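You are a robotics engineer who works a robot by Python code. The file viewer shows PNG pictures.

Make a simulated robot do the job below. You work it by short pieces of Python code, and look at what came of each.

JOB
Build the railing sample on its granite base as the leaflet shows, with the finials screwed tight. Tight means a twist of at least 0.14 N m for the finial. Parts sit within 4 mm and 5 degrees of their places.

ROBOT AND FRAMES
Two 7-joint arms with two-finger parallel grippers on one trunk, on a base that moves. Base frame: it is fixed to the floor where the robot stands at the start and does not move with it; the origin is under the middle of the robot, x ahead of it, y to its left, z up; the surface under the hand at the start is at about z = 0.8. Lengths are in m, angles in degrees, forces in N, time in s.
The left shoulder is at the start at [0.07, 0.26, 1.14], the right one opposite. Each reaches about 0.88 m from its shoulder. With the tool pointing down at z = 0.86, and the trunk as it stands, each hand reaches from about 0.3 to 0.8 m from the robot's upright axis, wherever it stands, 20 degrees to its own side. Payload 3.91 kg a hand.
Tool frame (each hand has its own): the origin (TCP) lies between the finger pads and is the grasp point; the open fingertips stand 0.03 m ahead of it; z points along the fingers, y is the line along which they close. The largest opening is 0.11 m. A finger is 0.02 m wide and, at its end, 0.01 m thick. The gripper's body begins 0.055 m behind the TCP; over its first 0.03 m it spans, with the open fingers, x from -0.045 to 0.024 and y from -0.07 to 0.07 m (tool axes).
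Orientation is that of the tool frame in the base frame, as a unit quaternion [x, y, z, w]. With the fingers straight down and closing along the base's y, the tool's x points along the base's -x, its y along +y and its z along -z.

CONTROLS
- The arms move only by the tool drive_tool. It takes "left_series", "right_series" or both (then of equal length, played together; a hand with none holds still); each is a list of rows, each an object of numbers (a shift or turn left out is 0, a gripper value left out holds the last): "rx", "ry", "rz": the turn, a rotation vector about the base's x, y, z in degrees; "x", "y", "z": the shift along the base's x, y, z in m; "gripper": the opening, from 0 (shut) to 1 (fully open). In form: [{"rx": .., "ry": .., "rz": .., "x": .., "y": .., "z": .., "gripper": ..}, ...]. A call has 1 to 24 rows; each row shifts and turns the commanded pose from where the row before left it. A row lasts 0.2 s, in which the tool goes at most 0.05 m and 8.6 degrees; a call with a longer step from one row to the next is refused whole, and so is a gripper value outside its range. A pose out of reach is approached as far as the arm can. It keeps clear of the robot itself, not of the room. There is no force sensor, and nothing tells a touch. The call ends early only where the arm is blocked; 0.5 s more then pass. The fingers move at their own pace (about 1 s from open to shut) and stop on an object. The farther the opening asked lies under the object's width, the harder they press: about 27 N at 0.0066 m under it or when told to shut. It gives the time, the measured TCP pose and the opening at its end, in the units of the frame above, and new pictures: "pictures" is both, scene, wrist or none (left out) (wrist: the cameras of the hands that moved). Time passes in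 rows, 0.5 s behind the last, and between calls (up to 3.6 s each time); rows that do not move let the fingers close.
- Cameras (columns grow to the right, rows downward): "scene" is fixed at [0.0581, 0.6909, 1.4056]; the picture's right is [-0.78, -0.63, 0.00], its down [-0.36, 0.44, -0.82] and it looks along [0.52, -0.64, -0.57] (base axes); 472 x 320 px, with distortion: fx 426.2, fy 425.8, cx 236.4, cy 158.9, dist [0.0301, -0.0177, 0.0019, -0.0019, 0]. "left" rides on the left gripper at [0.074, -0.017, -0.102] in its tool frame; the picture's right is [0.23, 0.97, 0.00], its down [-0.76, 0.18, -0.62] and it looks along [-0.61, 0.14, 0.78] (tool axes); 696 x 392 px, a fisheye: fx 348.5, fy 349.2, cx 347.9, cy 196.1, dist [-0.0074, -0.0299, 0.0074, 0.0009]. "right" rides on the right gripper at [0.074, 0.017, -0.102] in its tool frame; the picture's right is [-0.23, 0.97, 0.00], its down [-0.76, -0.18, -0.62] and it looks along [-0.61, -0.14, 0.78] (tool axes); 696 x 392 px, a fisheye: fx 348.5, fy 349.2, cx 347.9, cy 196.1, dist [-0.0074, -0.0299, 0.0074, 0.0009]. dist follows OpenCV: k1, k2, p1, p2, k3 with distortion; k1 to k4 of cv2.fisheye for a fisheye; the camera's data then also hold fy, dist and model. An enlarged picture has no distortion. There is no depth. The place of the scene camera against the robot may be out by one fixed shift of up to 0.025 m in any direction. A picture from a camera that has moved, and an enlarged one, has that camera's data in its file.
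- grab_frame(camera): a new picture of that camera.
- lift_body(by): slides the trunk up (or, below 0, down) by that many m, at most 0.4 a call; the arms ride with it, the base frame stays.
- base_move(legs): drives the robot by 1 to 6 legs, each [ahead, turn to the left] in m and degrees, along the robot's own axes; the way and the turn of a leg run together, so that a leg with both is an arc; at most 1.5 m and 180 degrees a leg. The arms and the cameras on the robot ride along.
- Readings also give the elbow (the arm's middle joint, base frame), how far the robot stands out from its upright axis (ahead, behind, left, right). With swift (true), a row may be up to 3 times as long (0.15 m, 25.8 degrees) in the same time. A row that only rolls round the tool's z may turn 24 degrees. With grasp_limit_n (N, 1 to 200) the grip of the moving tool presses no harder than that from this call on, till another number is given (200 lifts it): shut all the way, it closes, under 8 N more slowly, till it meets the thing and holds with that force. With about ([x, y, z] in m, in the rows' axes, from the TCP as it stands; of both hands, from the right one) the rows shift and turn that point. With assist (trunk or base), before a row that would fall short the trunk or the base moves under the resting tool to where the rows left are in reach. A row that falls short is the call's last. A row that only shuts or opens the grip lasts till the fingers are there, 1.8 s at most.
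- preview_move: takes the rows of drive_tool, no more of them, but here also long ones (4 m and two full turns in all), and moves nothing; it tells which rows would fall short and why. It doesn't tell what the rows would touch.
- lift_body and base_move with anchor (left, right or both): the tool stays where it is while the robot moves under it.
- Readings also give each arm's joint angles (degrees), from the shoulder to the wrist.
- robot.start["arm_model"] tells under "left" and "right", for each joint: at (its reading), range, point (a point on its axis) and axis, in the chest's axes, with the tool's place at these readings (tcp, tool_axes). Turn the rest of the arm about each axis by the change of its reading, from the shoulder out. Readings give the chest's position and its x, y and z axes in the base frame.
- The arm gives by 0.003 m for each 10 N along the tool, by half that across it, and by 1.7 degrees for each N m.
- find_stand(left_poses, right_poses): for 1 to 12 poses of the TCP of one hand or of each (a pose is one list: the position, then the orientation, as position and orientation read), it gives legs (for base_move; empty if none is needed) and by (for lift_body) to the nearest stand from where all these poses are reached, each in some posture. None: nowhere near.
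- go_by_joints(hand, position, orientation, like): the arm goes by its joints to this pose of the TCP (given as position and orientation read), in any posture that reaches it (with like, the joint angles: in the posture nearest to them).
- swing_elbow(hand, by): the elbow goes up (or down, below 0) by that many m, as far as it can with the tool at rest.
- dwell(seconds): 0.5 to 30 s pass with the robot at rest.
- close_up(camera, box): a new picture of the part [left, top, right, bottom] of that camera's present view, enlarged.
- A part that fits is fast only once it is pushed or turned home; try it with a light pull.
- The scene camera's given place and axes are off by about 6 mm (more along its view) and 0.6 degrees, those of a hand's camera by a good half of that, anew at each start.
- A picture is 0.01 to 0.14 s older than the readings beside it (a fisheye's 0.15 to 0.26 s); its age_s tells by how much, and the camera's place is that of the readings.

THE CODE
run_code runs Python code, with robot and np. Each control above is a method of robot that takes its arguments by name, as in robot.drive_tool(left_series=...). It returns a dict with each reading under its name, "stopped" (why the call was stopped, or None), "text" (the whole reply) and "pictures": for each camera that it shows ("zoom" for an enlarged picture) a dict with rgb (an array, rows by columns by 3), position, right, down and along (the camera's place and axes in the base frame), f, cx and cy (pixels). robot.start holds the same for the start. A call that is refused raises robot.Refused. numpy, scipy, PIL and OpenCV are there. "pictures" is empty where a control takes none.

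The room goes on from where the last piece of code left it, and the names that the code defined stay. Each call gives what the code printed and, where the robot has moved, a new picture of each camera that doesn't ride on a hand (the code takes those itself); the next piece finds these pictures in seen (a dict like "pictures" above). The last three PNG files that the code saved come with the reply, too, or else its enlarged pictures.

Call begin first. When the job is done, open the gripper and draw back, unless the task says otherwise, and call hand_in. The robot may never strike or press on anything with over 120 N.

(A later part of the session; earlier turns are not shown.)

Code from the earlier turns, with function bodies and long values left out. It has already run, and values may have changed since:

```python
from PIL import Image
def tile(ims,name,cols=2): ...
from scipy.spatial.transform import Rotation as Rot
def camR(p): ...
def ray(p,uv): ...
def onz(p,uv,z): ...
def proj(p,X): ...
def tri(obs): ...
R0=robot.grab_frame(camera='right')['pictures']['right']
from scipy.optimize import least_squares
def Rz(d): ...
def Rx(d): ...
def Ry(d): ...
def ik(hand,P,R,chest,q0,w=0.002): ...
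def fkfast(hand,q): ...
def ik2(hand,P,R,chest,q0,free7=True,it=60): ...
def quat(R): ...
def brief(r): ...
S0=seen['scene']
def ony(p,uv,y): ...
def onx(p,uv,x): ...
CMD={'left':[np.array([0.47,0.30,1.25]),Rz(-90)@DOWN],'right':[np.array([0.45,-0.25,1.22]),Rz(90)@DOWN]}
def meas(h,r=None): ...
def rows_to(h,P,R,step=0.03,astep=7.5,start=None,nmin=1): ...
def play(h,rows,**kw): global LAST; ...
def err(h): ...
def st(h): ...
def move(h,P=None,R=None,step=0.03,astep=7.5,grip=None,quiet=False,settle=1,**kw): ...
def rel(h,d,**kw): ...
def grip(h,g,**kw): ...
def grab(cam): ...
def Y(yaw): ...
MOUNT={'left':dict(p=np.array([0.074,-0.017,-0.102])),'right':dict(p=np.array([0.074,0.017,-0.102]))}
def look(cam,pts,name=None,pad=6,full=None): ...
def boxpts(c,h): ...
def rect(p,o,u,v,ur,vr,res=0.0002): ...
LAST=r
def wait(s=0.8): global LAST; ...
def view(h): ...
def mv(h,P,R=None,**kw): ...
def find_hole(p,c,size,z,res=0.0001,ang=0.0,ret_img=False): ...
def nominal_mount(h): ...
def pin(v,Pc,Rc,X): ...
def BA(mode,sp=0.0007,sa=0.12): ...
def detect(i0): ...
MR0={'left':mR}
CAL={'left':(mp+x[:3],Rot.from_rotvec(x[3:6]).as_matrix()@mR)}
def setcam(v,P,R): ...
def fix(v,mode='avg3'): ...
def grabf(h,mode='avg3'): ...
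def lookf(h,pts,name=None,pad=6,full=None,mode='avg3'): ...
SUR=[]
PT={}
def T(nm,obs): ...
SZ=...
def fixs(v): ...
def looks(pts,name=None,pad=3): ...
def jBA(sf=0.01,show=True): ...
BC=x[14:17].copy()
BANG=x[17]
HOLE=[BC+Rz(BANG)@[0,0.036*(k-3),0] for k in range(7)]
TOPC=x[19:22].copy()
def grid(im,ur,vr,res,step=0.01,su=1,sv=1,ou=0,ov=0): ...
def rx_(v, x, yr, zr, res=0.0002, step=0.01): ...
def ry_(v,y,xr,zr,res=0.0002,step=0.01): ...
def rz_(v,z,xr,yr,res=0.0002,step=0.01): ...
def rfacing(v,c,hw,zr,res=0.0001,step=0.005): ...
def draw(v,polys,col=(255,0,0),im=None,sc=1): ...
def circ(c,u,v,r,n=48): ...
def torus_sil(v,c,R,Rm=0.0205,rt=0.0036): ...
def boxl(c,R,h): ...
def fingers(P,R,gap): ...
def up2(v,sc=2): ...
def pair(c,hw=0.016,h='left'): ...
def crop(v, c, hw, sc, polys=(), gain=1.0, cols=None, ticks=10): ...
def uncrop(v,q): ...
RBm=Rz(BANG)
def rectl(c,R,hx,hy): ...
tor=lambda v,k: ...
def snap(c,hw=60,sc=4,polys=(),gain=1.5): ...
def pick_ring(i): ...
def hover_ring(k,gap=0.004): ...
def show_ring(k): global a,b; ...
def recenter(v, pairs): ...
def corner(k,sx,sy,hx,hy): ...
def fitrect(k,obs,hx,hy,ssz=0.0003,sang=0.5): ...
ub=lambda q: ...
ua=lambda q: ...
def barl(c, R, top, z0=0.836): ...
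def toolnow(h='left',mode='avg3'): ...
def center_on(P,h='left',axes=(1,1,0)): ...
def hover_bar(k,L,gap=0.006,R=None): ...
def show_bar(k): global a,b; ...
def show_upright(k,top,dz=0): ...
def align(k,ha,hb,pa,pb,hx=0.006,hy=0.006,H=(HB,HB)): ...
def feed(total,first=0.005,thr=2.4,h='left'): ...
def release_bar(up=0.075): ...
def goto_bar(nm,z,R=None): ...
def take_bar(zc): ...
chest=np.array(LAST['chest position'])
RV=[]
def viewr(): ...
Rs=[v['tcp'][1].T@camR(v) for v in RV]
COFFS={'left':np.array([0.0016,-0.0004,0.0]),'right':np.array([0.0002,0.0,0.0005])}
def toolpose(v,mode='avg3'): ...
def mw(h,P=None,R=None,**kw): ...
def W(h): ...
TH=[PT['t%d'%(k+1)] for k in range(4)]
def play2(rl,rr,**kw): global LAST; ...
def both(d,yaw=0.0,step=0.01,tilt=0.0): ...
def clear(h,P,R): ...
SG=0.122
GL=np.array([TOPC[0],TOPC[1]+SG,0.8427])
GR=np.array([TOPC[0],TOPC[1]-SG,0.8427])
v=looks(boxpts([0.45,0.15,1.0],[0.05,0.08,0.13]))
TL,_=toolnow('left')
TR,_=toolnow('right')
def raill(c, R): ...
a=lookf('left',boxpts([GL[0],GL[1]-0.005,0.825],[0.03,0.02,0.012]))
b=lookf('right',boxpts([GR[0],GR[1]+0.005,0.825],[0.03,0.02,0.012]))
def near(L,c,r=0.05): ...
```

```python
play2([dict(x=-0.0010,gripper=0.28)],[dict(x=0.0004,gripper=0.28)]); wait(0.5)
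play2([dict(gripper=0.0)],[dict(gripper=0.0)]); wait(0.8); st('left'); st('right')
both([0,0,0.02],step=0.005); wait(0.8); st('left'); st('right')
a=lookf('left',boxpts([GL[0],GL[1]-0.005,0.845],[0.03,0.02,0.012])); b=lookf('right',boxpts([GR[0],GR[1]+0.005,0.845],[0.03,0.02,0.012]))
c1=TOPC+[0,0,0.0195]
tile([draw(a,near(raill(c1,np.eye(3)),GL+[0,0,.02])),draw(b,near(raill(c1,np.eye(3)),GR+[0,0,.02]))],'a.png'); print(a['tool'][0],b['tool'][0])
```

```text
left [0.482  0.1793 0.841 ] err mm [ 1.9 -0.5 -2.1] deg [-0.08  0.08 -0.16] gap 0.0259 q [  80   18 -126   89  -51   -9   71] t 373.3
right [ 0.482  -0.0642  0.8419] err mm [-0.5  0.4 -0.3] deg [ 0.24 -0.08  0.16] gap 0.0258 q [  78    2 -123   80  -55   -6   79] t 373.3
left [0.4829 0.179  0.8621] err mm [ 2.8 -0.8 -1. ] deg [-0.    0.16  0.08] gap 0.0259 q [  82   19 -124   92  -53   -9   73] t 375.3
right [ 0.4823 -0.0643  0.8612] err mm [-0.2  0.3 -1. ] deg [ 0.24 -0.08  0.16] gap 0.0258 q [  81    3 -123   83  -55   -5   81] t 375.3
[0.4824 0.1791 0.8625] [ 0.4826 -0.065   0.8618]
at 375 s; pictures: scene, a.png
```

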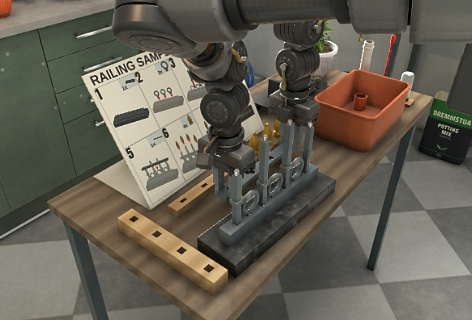

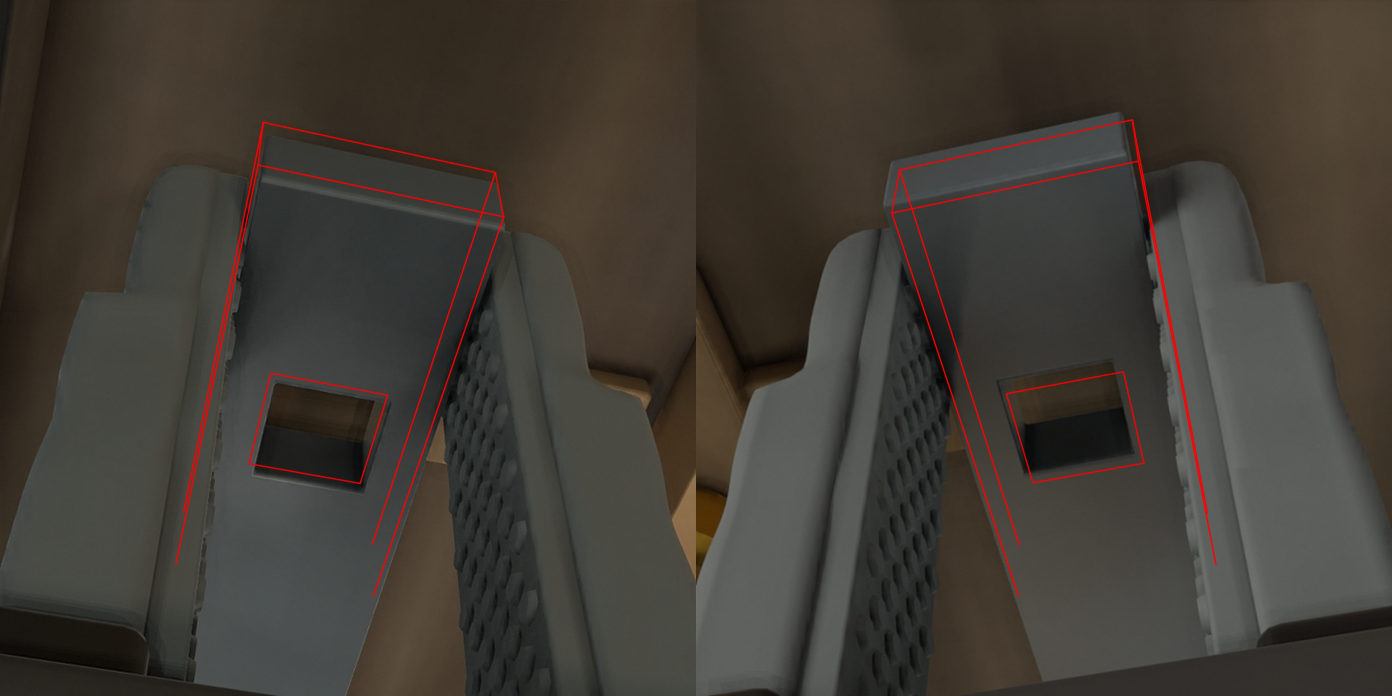

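```python
both([0,0,0.205],step=0.015); wait(0.5); st('left'); st('right')
both([0,BC[1]-TOPC[1],0],yaw=BANG-0.045,step=0.012); both([BC[0]-TOPC[0],0,0],step=0.012); wait(0.8); st('left'); st('right')
both([0,0,-0.015],step=0.005); wait(0.8); st('left'); st('right')
def railviews(ztop,name='a.png'):
    c1=np.array([BC[0],BC[1],ztop]); L=raill(c1,RBm); global sv
    sv=[looks(boxpts([HOLE[k][0],HOLE[k][1],ztop-0.01],0.02)) for k in (4,2,6,0)]
    tile([draw(v,L,im=up2(v),sc=2) for v in sv],name)
railviews(0.8267+0.21)
```

```text
left [0.4818 0.179  1.066 ] err mm [ 1.7 -0.8 -2.1] deg [-0.16  0.16  0.08] gap 0.0259 q [ 105   24 -115  112  -68    6   86] t 379.1
right [ 0.4831 -0.0636  1.0689] err mm [0.6 1.  1.7] deg [-0.08 -0.08  0.16] gap 0.0258 q [ 103    8 -111  102  -69    8   94] t 379.1
left [0.3966 0.2692 1.0652] err mm [ 1.8 -0.4 -2.9] deg [-0.01 -0.16 -0.17] gap 0.0259 q [ 108   40 -118  133  -69   -1   85] t 384.0
right [0.3814 0.0261 1.0658] err mm [ 0.4  0.5 -1.4] deg [-0.08  0.08 -0.33] gap 0.0258 q [ 103   -6 -107  111  -69    6  121] t 384.0
left [0.3983 0.2681 1.0513] err mm [ 3.5 -1.5 -1.8] deg [-0.01 -0.16 -0.17] gap 0.0259 q [ 106   40 -119  132  -68   -4   84] t 385.8
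right [0.3803 0.0267 1.0519] err mm [-0.7  1.1 -0.3] deg [ 0.01  0.16 -0.33] gap 0.0258 q [ 101   -7 -108  110  -68    4  120] t 385.8
at 386 s; pictures: scene, a.png
```

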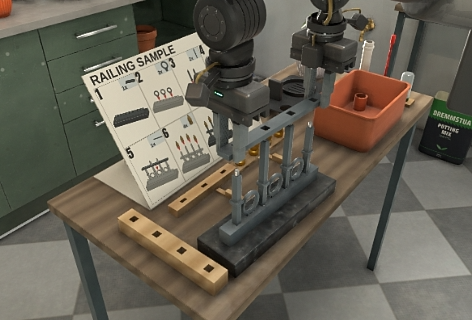

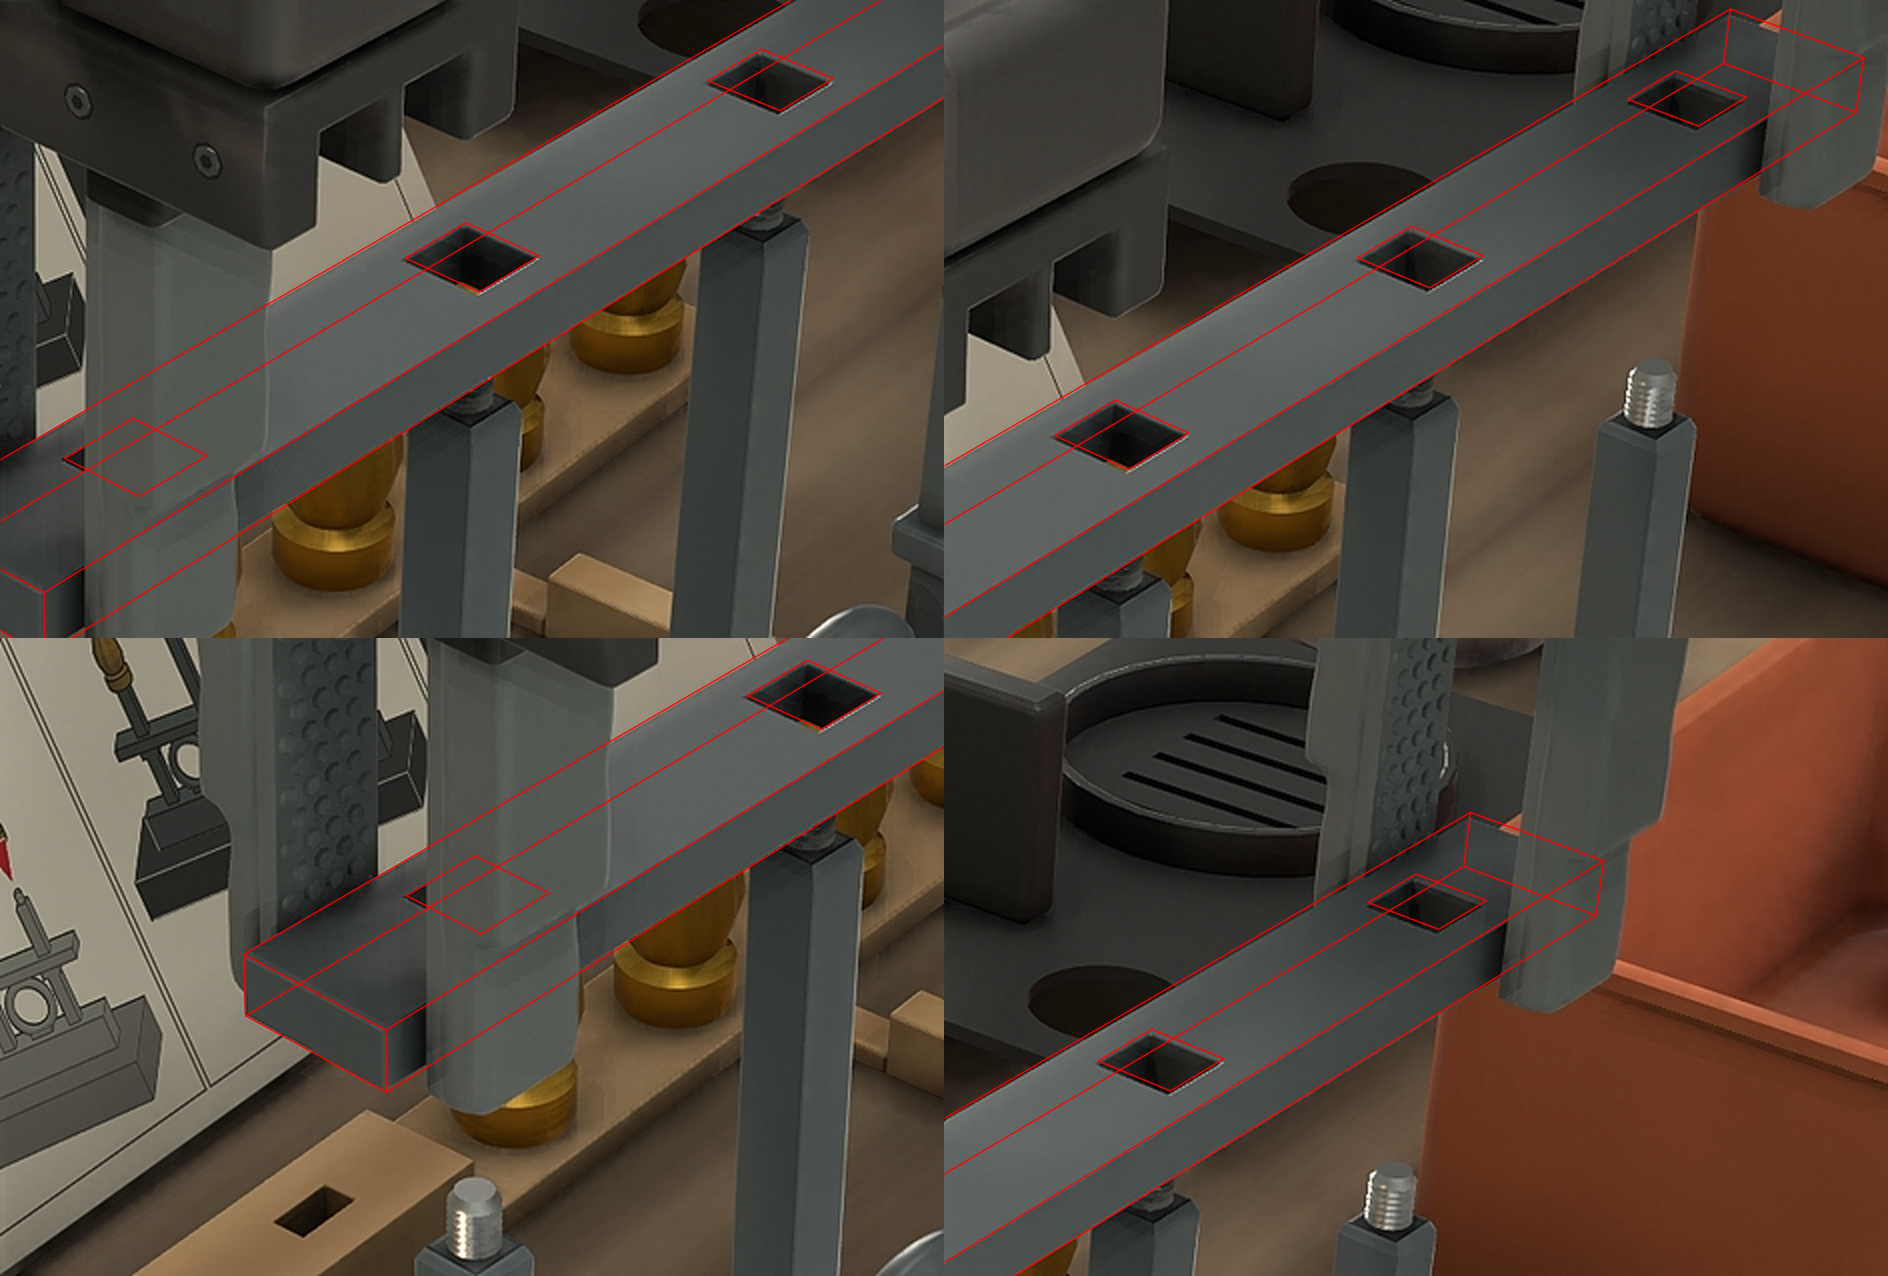

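```python
both([0,0,-0.012],step=0.002); wait(0.8); st('left'); st('right')
def rv2(ztop,ks,name='a.png'):
    c1=np.array([BC[0],BC[1],ztop]); L=raill(c1,RBm)[-4:]; global sv
    sv=[looks(boxpts([HOLE[k][0],HOLE[k][1],ztop-0.005],0.02)) for k in ks]
    tile([crop(v,[HOLE[k][0],HOLE[k][1],ztop-0.005],70,5,L,1.5) for v,k in zip(sv,ks)],name)
rv2(1.0247,(4,2))
```

```text
left [0.3974 0.2691 1.0393] err mm [ 2.6 -0.5 -1.8] deg [-0.01 -0.16 -0.08] gap 0.0259 q [ 104   40 -120  131  -67   -6   84] t 388.2
right [0.38   0.0273 1.0397] err mm [-1.   1.7 -0.5] deg [ 0.08 -0.08 -0.08] gap 0.0258 q [ 100   -7 -109  109  -68    2  119] t 388.2
at 388 s; pictures: scene, a.png
```

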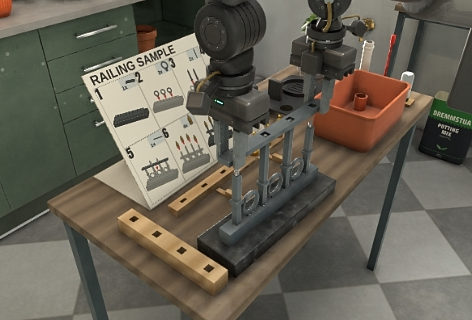

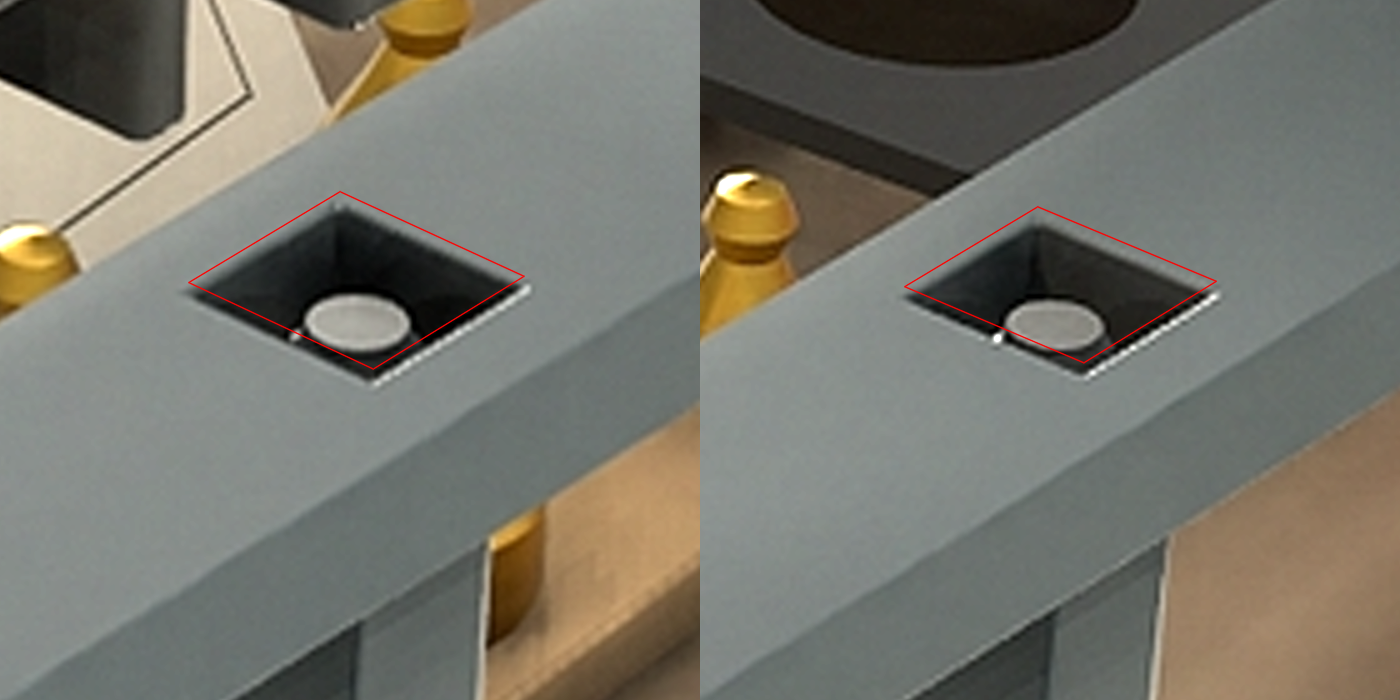

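```python
def down2(total,s=0.003,thr=(1.0,2.3)):
    done=0
    while done<total-1e-6:
        t=min(s,total-done); both([0,0,-t],step=0.0015); done+=t
        el,er=err('left')[0],err('right')[0]; print(round(done*1000,1),el.round(1),er.round(1),LAST['left_position'][2],LAST['right_position'][2])
        if el[2]>thr[0] or er[2]>thr[1]: print('resist'); break
    return done
ZT=1.0247
ZT-=down2(0.027); wait(0.8)
rv2(ZT,(4,2))
a=lookf('left',boxpts([HOLE[6][0],HOLE[6][1],ZT-0.005],0.017)); b=lookf('right',boxpts([HOLE[0][0],HOLE[0][1],ZT-0.005],0.017))
tile([a['rgb'],b['rgb']],'b.png')
```

```text
3.0 [ 2.4 -0.5 -2.5] [ 0.1  1.  -1.3] 1.0356 1.0359
6.0 [ 2.  -1.6 -0.9] [-0.9 -0.1 -0.1] 1.0342 1.0341
9.0 [ 3.1 -0.8 -1.9] [-0.2  0.4  0.1] 1.0302 1.0313
12.0 [ 2.9 -0.9 -2.3] [ 0.2  0.6 -1.1] 1.0268 1.0271
15.0 [ 0.9 -0.2 -4.2] [ 0.9  0.7 -0.8] 1.0219 1.0244
18.0 [ 3.1 -1.6 -3.1] [-0.4  0.1 -0.8] 1.02 1.0214
21.0 [ 1.  -1.6 -2.2] [-0.4  1.1  0.5] 1.0179 1.0197
24.0 [ 4.   0.2 -1.9] [0.2 1.1 0.6] 1.0152 1.0168
27.0 [ 1.  -0.7 -2.6] [-1.1  0.5 -1.4] 1.0115 1.0118
at 396 s; pictures: scene, a.png, b.png
```

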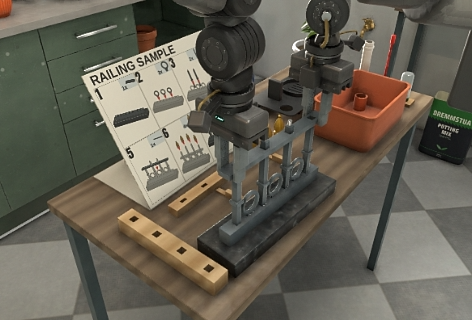

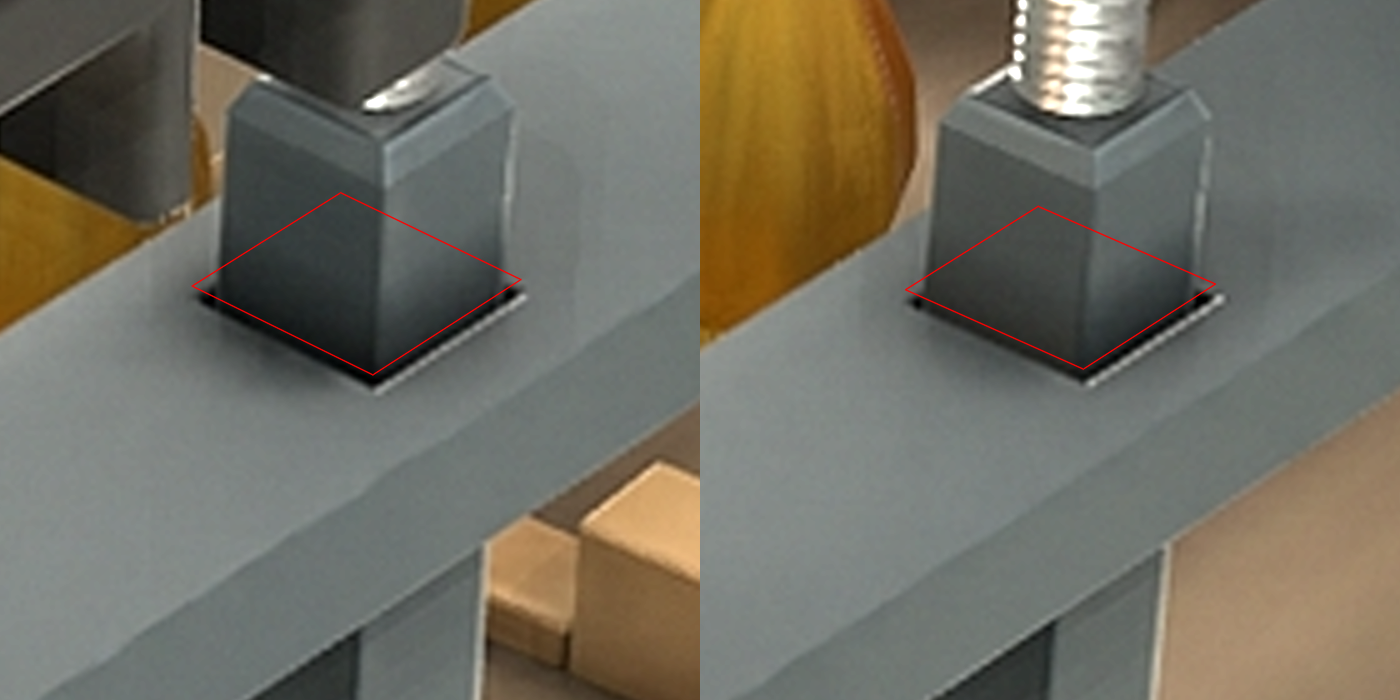

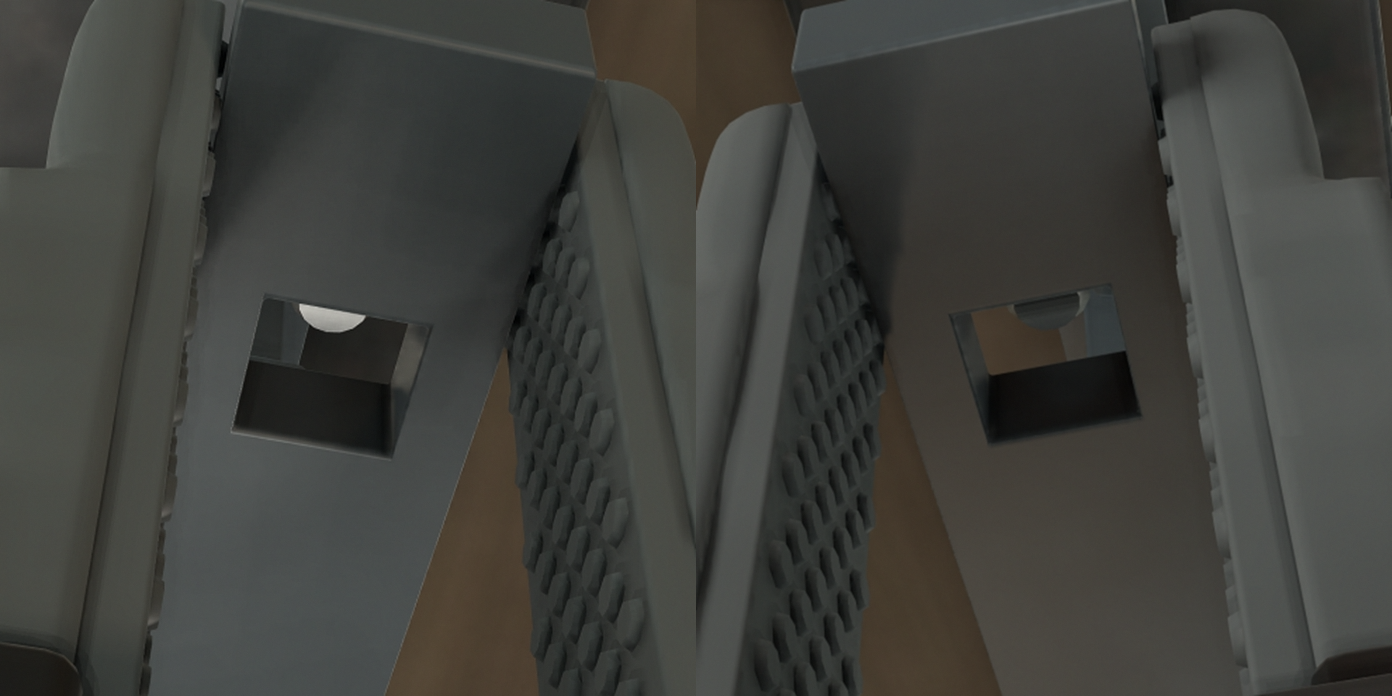

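```python
ZT-=down2(0.009); wait(0.8)
def rv3(name='b.png'):
    a=lookf('left',boxpts([HOLE[6][0],HOLE[6][1],ZT-0.0],0.017)); b=lookf('right',boxpts([HOLE[0][0],HOLE[0][1],ZT-0.0],0.017))
    tile([a['rgb'],b['rgb']],name)
rv3('a.png')
ZT-=down2(0.018); wait(0.8); rv3('b.png'); print(ZT)
```

```text
3.0 [ 2.6 -0.  -2.9] [ 0.5  1.1 -2.1] 1.0082 1.0081
6.0 [ 1.6 -1.  -1.9] [-1.5  1.1 -1.2] 1.0062 1.006
9.0 [ 1.5 -2.  -1.4] [0.7 1.7 0.1] 1.0037 1.0043
3.0 [ 1.6 -1.5 -1.2] [ 0.2  1.4 -1.6] 1.0009 0.9996
6.0 [ 2.3 -0.2 -2.3] [ 0.4  1.3 -1.9] 0.9968 0.9963
9.0 [ 2.2 -1.6 -1.4] [ 0.9  0.7 -1.4] 0.9947 0.9938
12.0 [ 2.4 -0.4 -1.3] [ 0.1  0.5 -0.4] 0.9918 0.9918
15.0 [ 2.1 -0.4 -1. ] [ 0.3  0.  -1. ] 0.9891 0.9882
18.0 [ 1.3 -1.3 -3.5] [ 0.4  0.3 -1.3] 0.9836 0.9849
0.9706999999999999
at 405 s; pictures: scene, a.png, b.png
```

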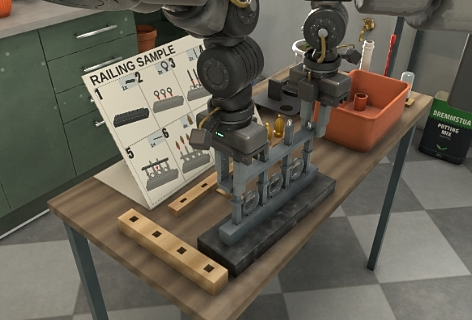

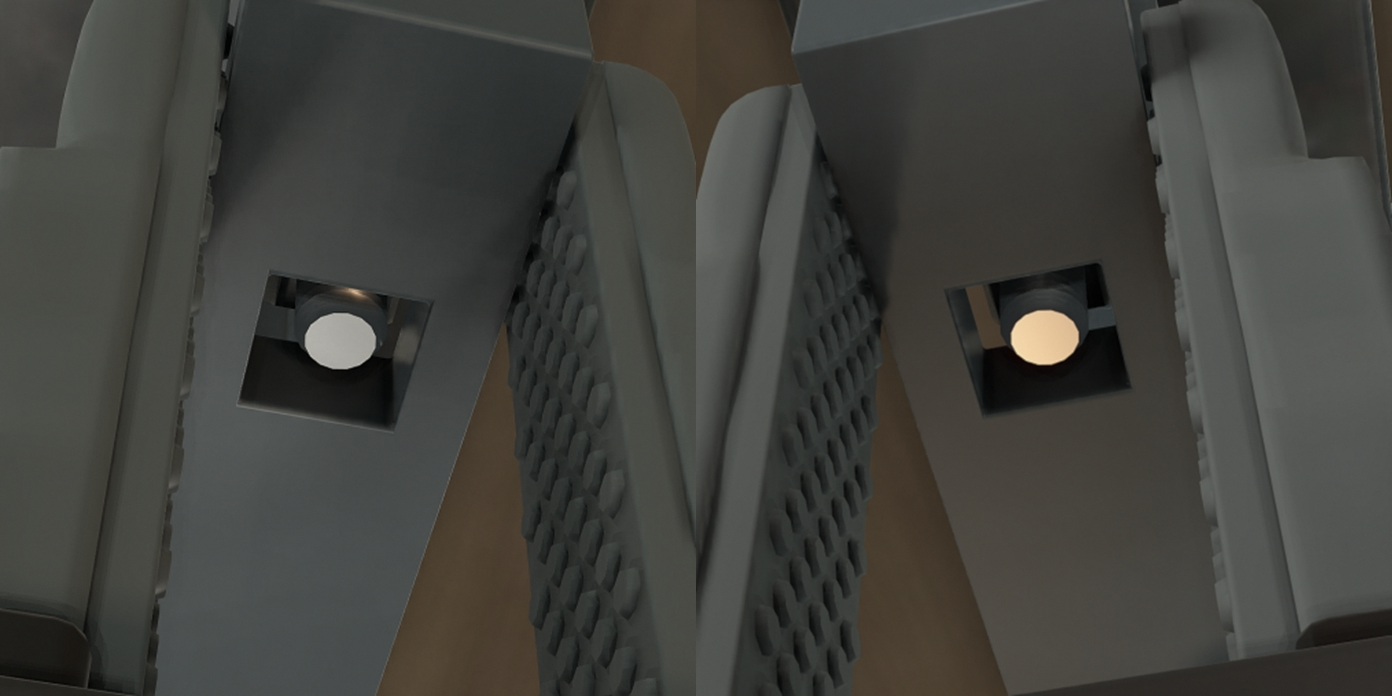

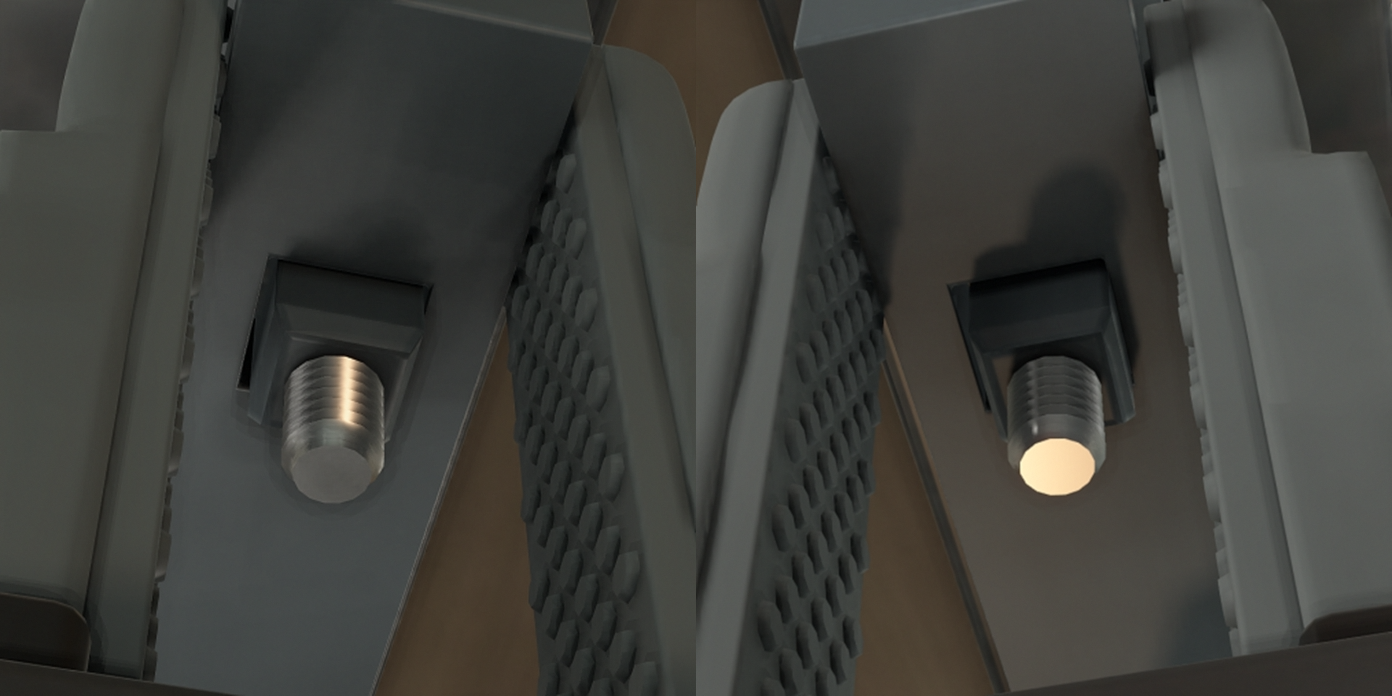

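```python
ZT-=down2(0.03,s=0.006); ZT-=down2(0.018,s=0.002,thr=(0.3,1.4)); wait(0.6); print(ZT); st('left'); st('right')
v=looks(boxpts([0.39,0.147,0.92],[0.01,0.13,0.05])); Image.fromarray(up2(v,3)).save('a.png')
```

```text
6.0 [ 1.9 -1.  -2.1] [0.9 0.7 0.3] 0.979 0.9805
12.0 [ 1.6 -1.  -1.5] [ 0.1  0.9 -1. ] 0.9736 0.9732
18.0 [ 2.2  0.3 -1.6] [-0.1  1.9 -0.5] 0.9675 0.9677
24.0 [ 2.4 -0.2 -2.4] [-0.8 -0.4  0.6] 0.9607 0.9628
30.0 [ 2.2 -0.6 -2.4] [ 0.  -0.1 -1.5] 0.9547 0.9547
2.0 [ 2.  -0.7 -3.3] [-0.8  1.2 -0.1] 0.9518 0.9541
4.0 [ 1.7 -1.2 -2.8] [-0.3  0.5  0.3] 0.9503 0.9525
6.0 [ 2.3 -0.8 -1.3] [-0.2  1.9  0.6] 0.9498 0.9508
8.0 [ 3.4 -0.5 -2.8] [-0.2  0.6 -0.7] 0.9463 0.9475
10.0 [ 2.4 -1.2 -1.1] [-1.1  0.5  0.9] 0.946 0.9471
12.0 [ 2.  -1.1  0.8] [-1.2  0.5  2.9] 0.9459 0.9471
resist
0.9286999999999999
left [0.3968 0.2685 0.9459] err mm [ 2.  -1.1  0.8] deg [-0.01 -0.32 -0.17] gap 0.0259 q [  90   38 -123  122  -61  -17   75] t 416.1
right [0.3798 0.0261 0.9471] err mm [-1.2  0.5  2.9] deg [ 0.07 -0.25 -0.17] gap 0.0258 q [  89   -9 -118  101  -62   -7  113] t 416.1
at 416 s; pictures: scene, a.png
```

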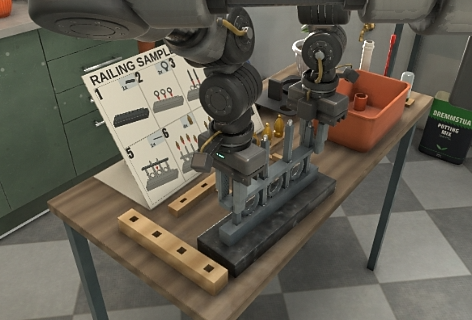

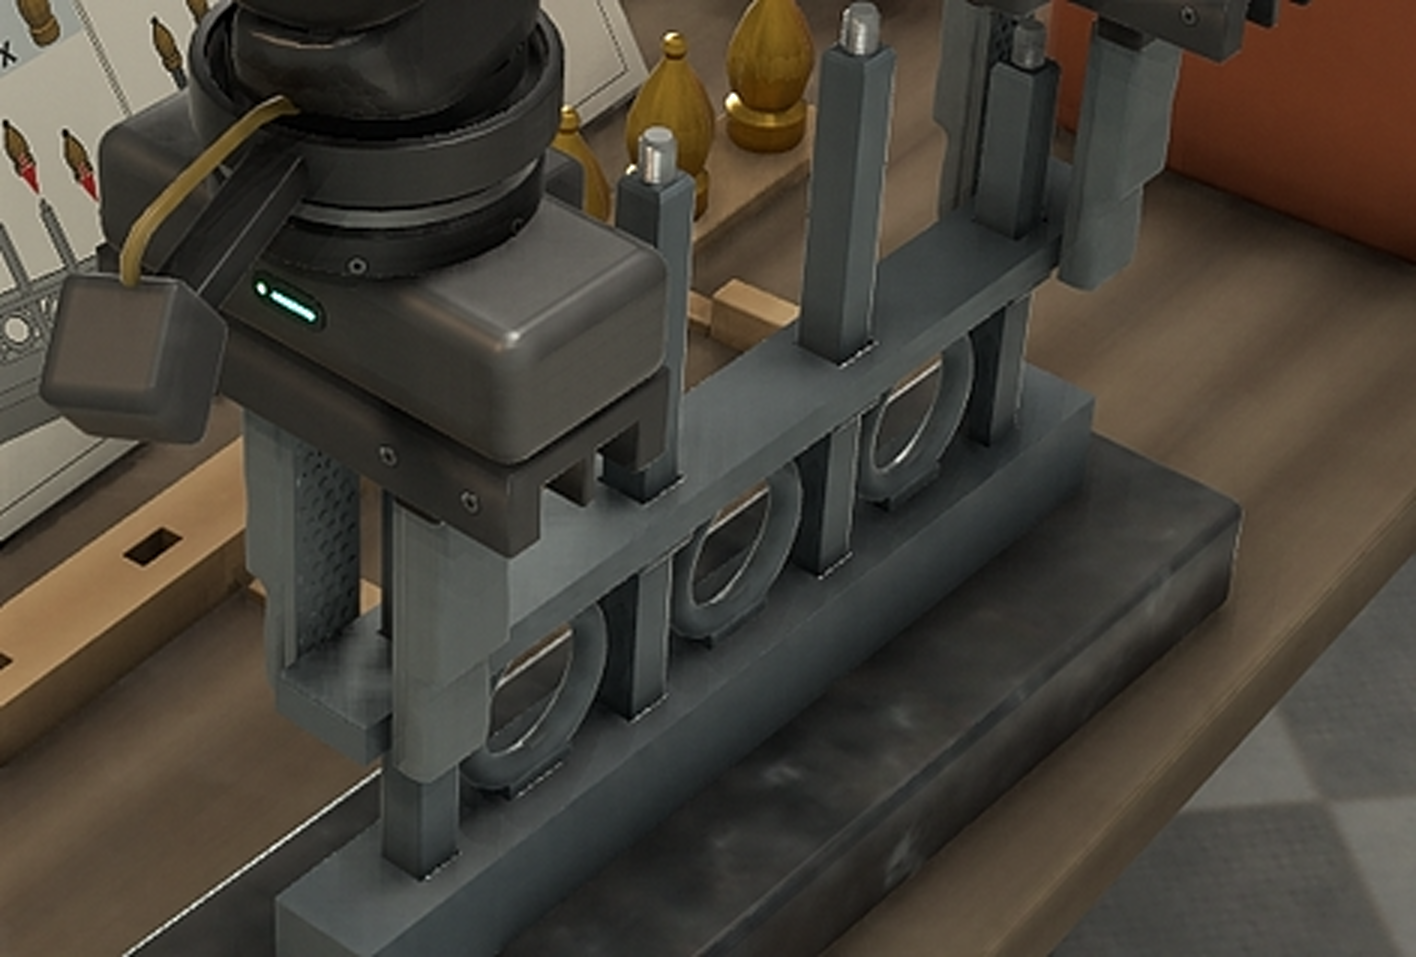

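```python
both([0,0,0.002],step=0.002); play2([dict(gripper=0.42)],[dict(gripper=0.42)]); wait(0.6)
both([0,0,0.15],step=0.02); wait(0.5)
mw('right',[0.45,-0.18,1.15],Y(90))
mw('left',[0.45,0.25,1.12],Y(180)); mw('left',[0.47,0.15,1.10],Y(180)); wait()
v=looks(boxpts([0.39,0.147,0.94],[0.01,0.14,0.085])); L=raill([BC[0],BC[1],0.9307],RBm)
Image.fromarray(draw(v,L,im=up2(v,3),sc=3)).save('a.png')
a=lookf('left',boxpts([0.39,0.147,0.93],[0.01,0.14,0.06])); Image.fromarray(draw(a,L,im=up2(a),sc=2)).save('b.png')
```

```text
at 428 s; pictures: scene, a.png, b.png
```

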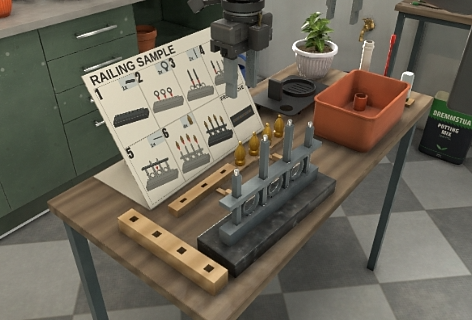

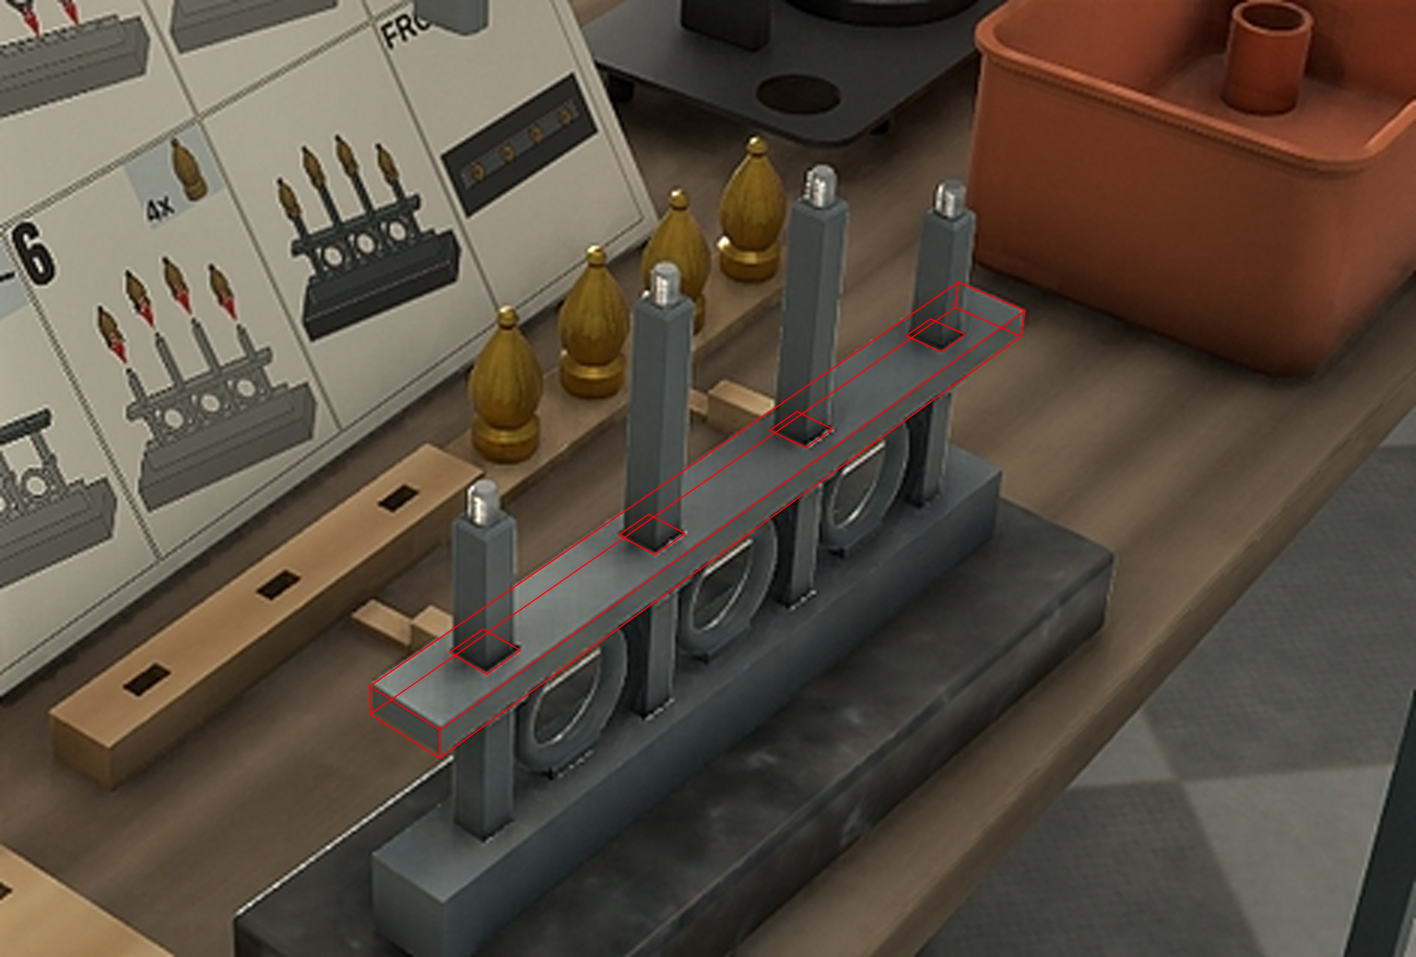

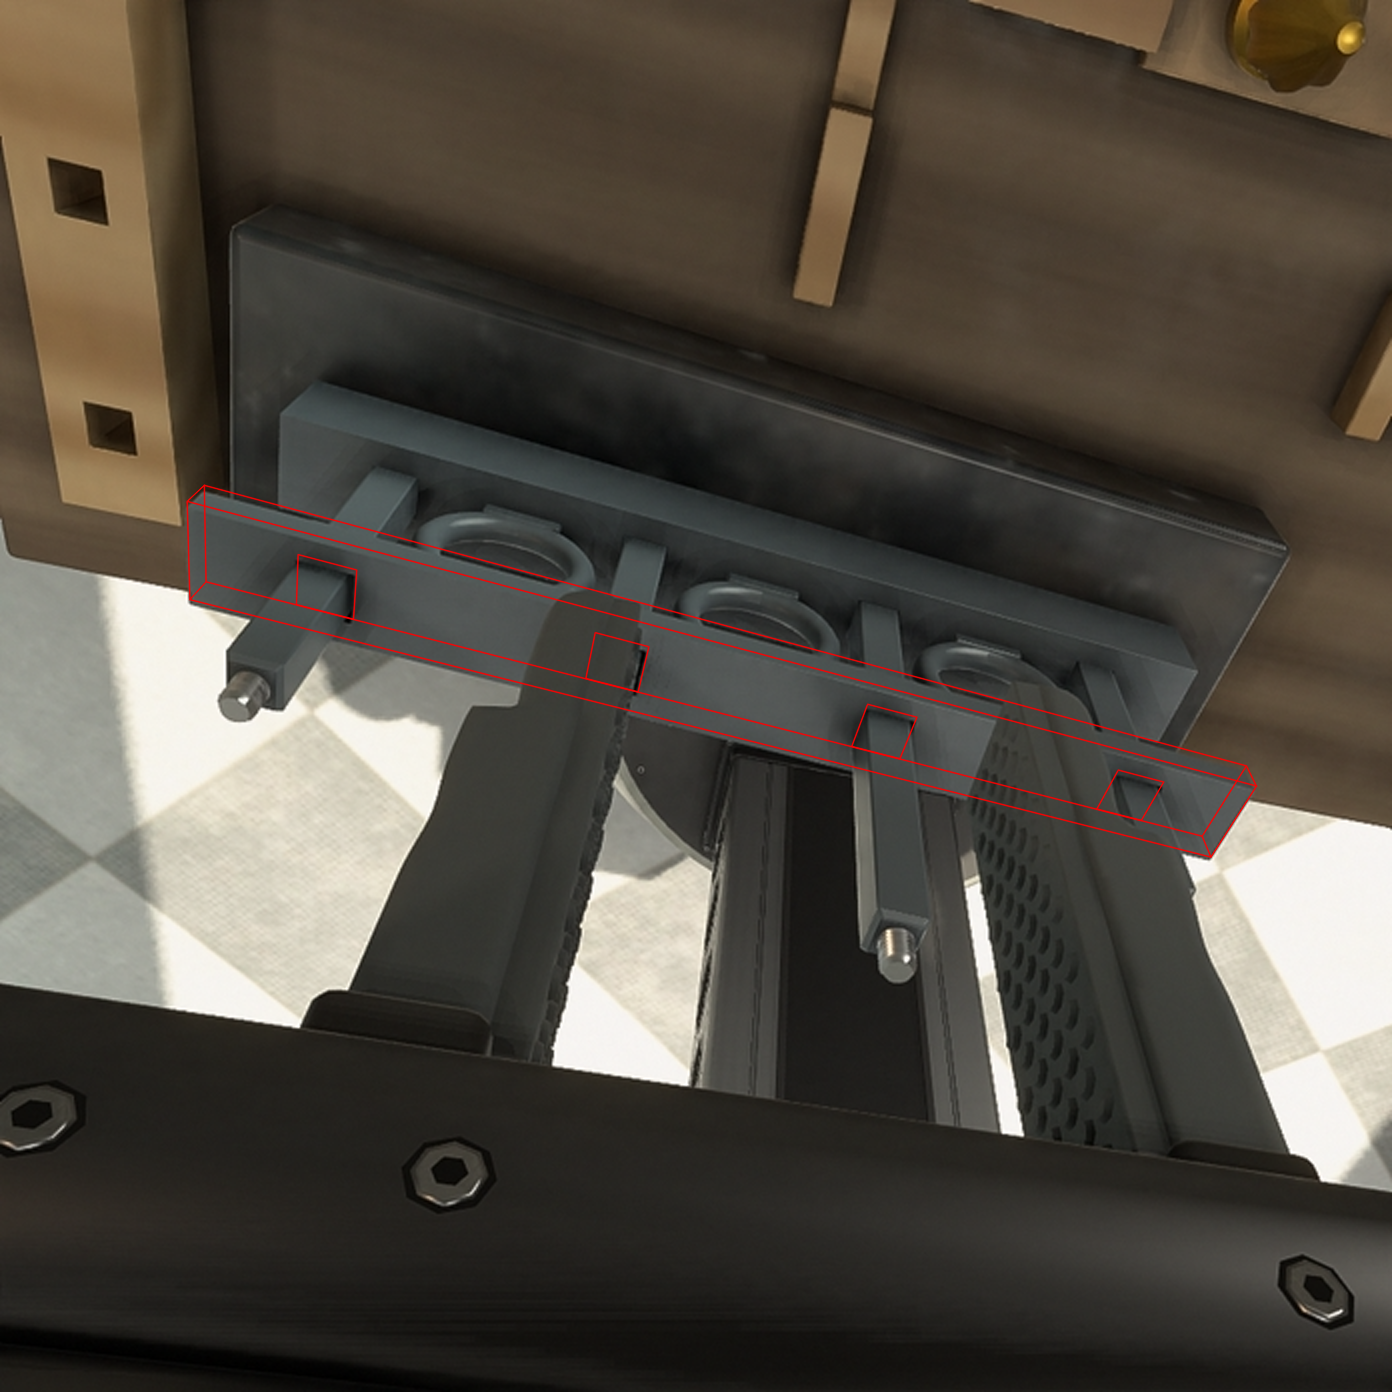

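```python
FIN=[np.array([0.5547,y,0.8697]) for y in (0.0426,-0.0124,-0.0674,-0.1224)]
ims=[]
for v,i in ((RV[4],0),(RV[4],1),(RV[5],2),(RV[3],2),(SUR[2],2),(SUR[2],3)):
    c=FIN[i]; ims.append(rz_(v,0.835,(c[0]-0.025,c[0]+0.025),(c[1]-0.025,c[1]+0.025),0.0001,0.01))
tile(ims,'a.png',cols=3)
print(onz(SZ[4],[(397,143+0),(398,135)],0.807))
```

```text
[[ 0.5376 -0.1477  0.807 ]
 [ 0.5411 -0.1538  0.807 ]]
at 428 s; pictures: a.png
```

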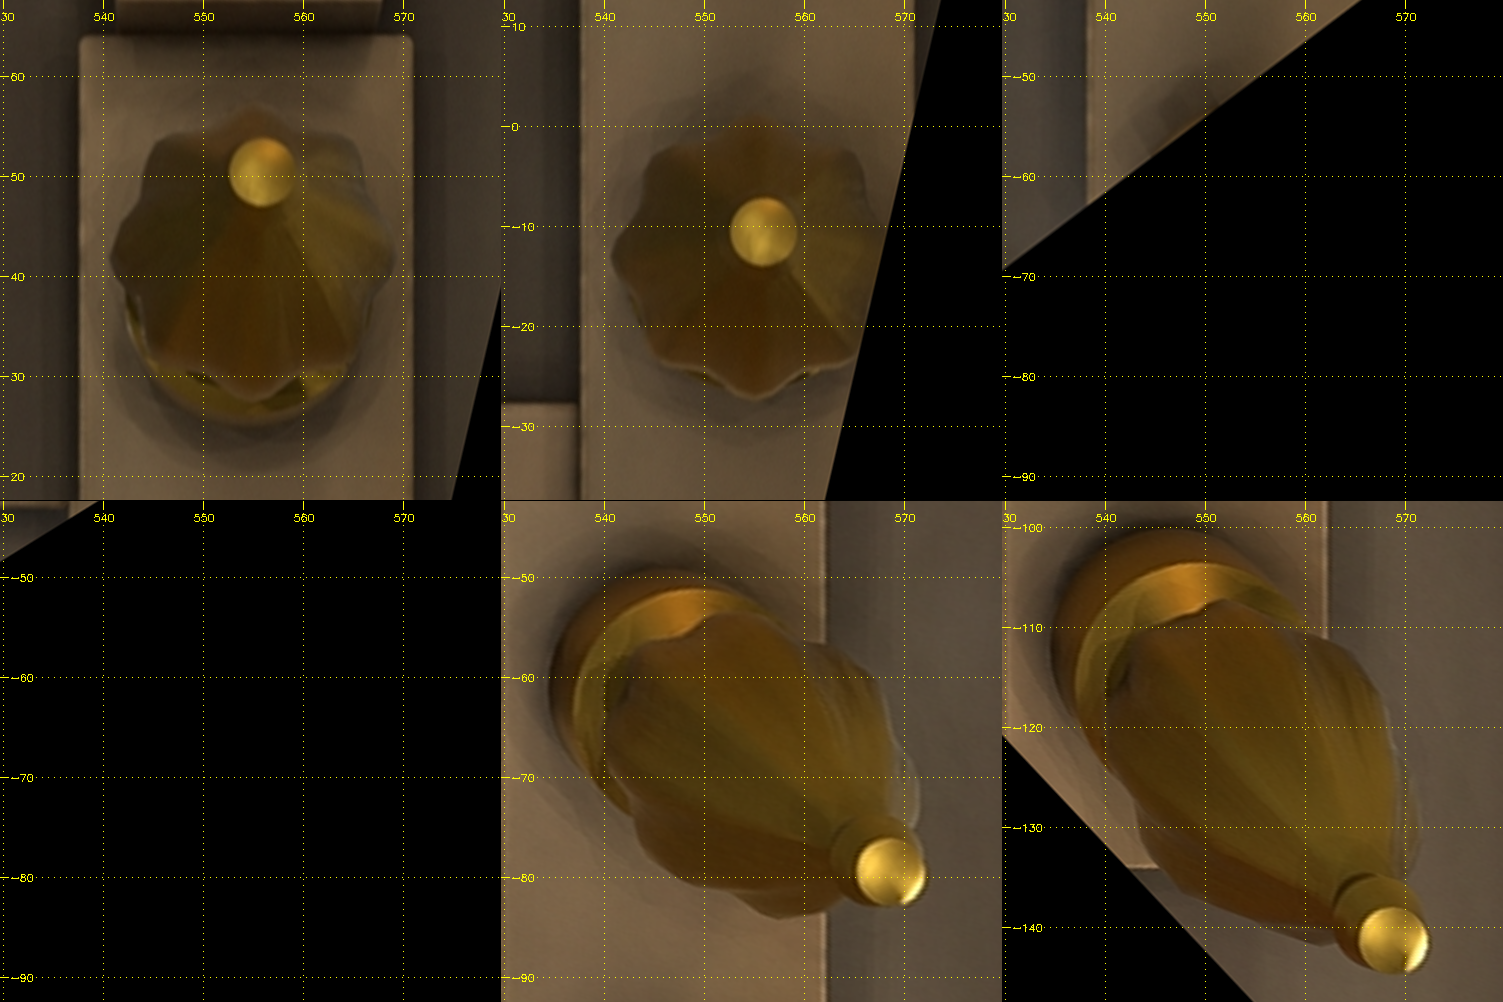

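```python
print('leaflet bottom',onz(SUR[0],[(159,100),(157,535)],0.803),onz(SUR[2],[(110,197)],0.803))
print('leaflet top',ony(S0,[(83,71)],0.275),ony(S0,[(220,24)],-0.14))
def finl(v,base,R=np.eye(3)):
    L=[circ(np.array(base)+R@[0,0,z],R[:,0],R[:,1],r) for z,r in((0,0.013),(0.0105,0.013),(0.0255,0.0142),(0.06,0.0025))]
    return L
def goto_fin(h,i,yaw):
    c=FIN[i]
    mw(h,[0.53,c[1],1.08],Y(yaw),grip=0.40); mw(h,[c[0],c[1],0.98]); mw(h,[c[0],c[1],0.91],step=0.02); wait(0.6); center_on(c,h)
    rel(h,[0,0,0.8427-0.91],step=0.012,quiet=True); wait(0.6); center_on([c[0],c[1],0.8427],h,(1,1,1)); st(h)
    a=lookf(h,boxpts([c[0],c[1],0.84],[0.02,0.02,0.03])); b=looks(boxpts([c[0],c[1],0.84],0.03)); g=LAST[h+'_finger_gap']; base=c-[0,0,0.06]
    tile([draw(a,finl(a,base)),draw(b,finl(b,base)+fingers(*a['tool'],g),im=up2(b),sc=2)],'a.png'); print(a['tool'][0],c)
mw('left',[0.50,0.12,1.10],Y(240))
goto_fin('left',0,292.5)
```

```text
leaflet bottom [[0.6036 0.1155 0.803 ]
 [0.6    0.2903 0.803 ]] [[ 0.6086 -0.1329  0.803 ]]
leaflet top [[0.7663 0.275  1.0664]] [[ 0.768 -0.14   1.058]]
corrected [-0.   0.5 -0. ]
corrected [-0.5  0.1  2. ]
left [0.5558 0.0414 0.8409] err mm [ 3.3 -2.2 -3.8] deg [-0.03  0.16 -0.33] gap 0.0439 q [  78   -6 -125   56  -55    8   90] t 439.2
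[0.5553 0.0423 0.8427] [0.5547 0.0426 0.8697]
at 439 s; pictures: scene, a.png
```

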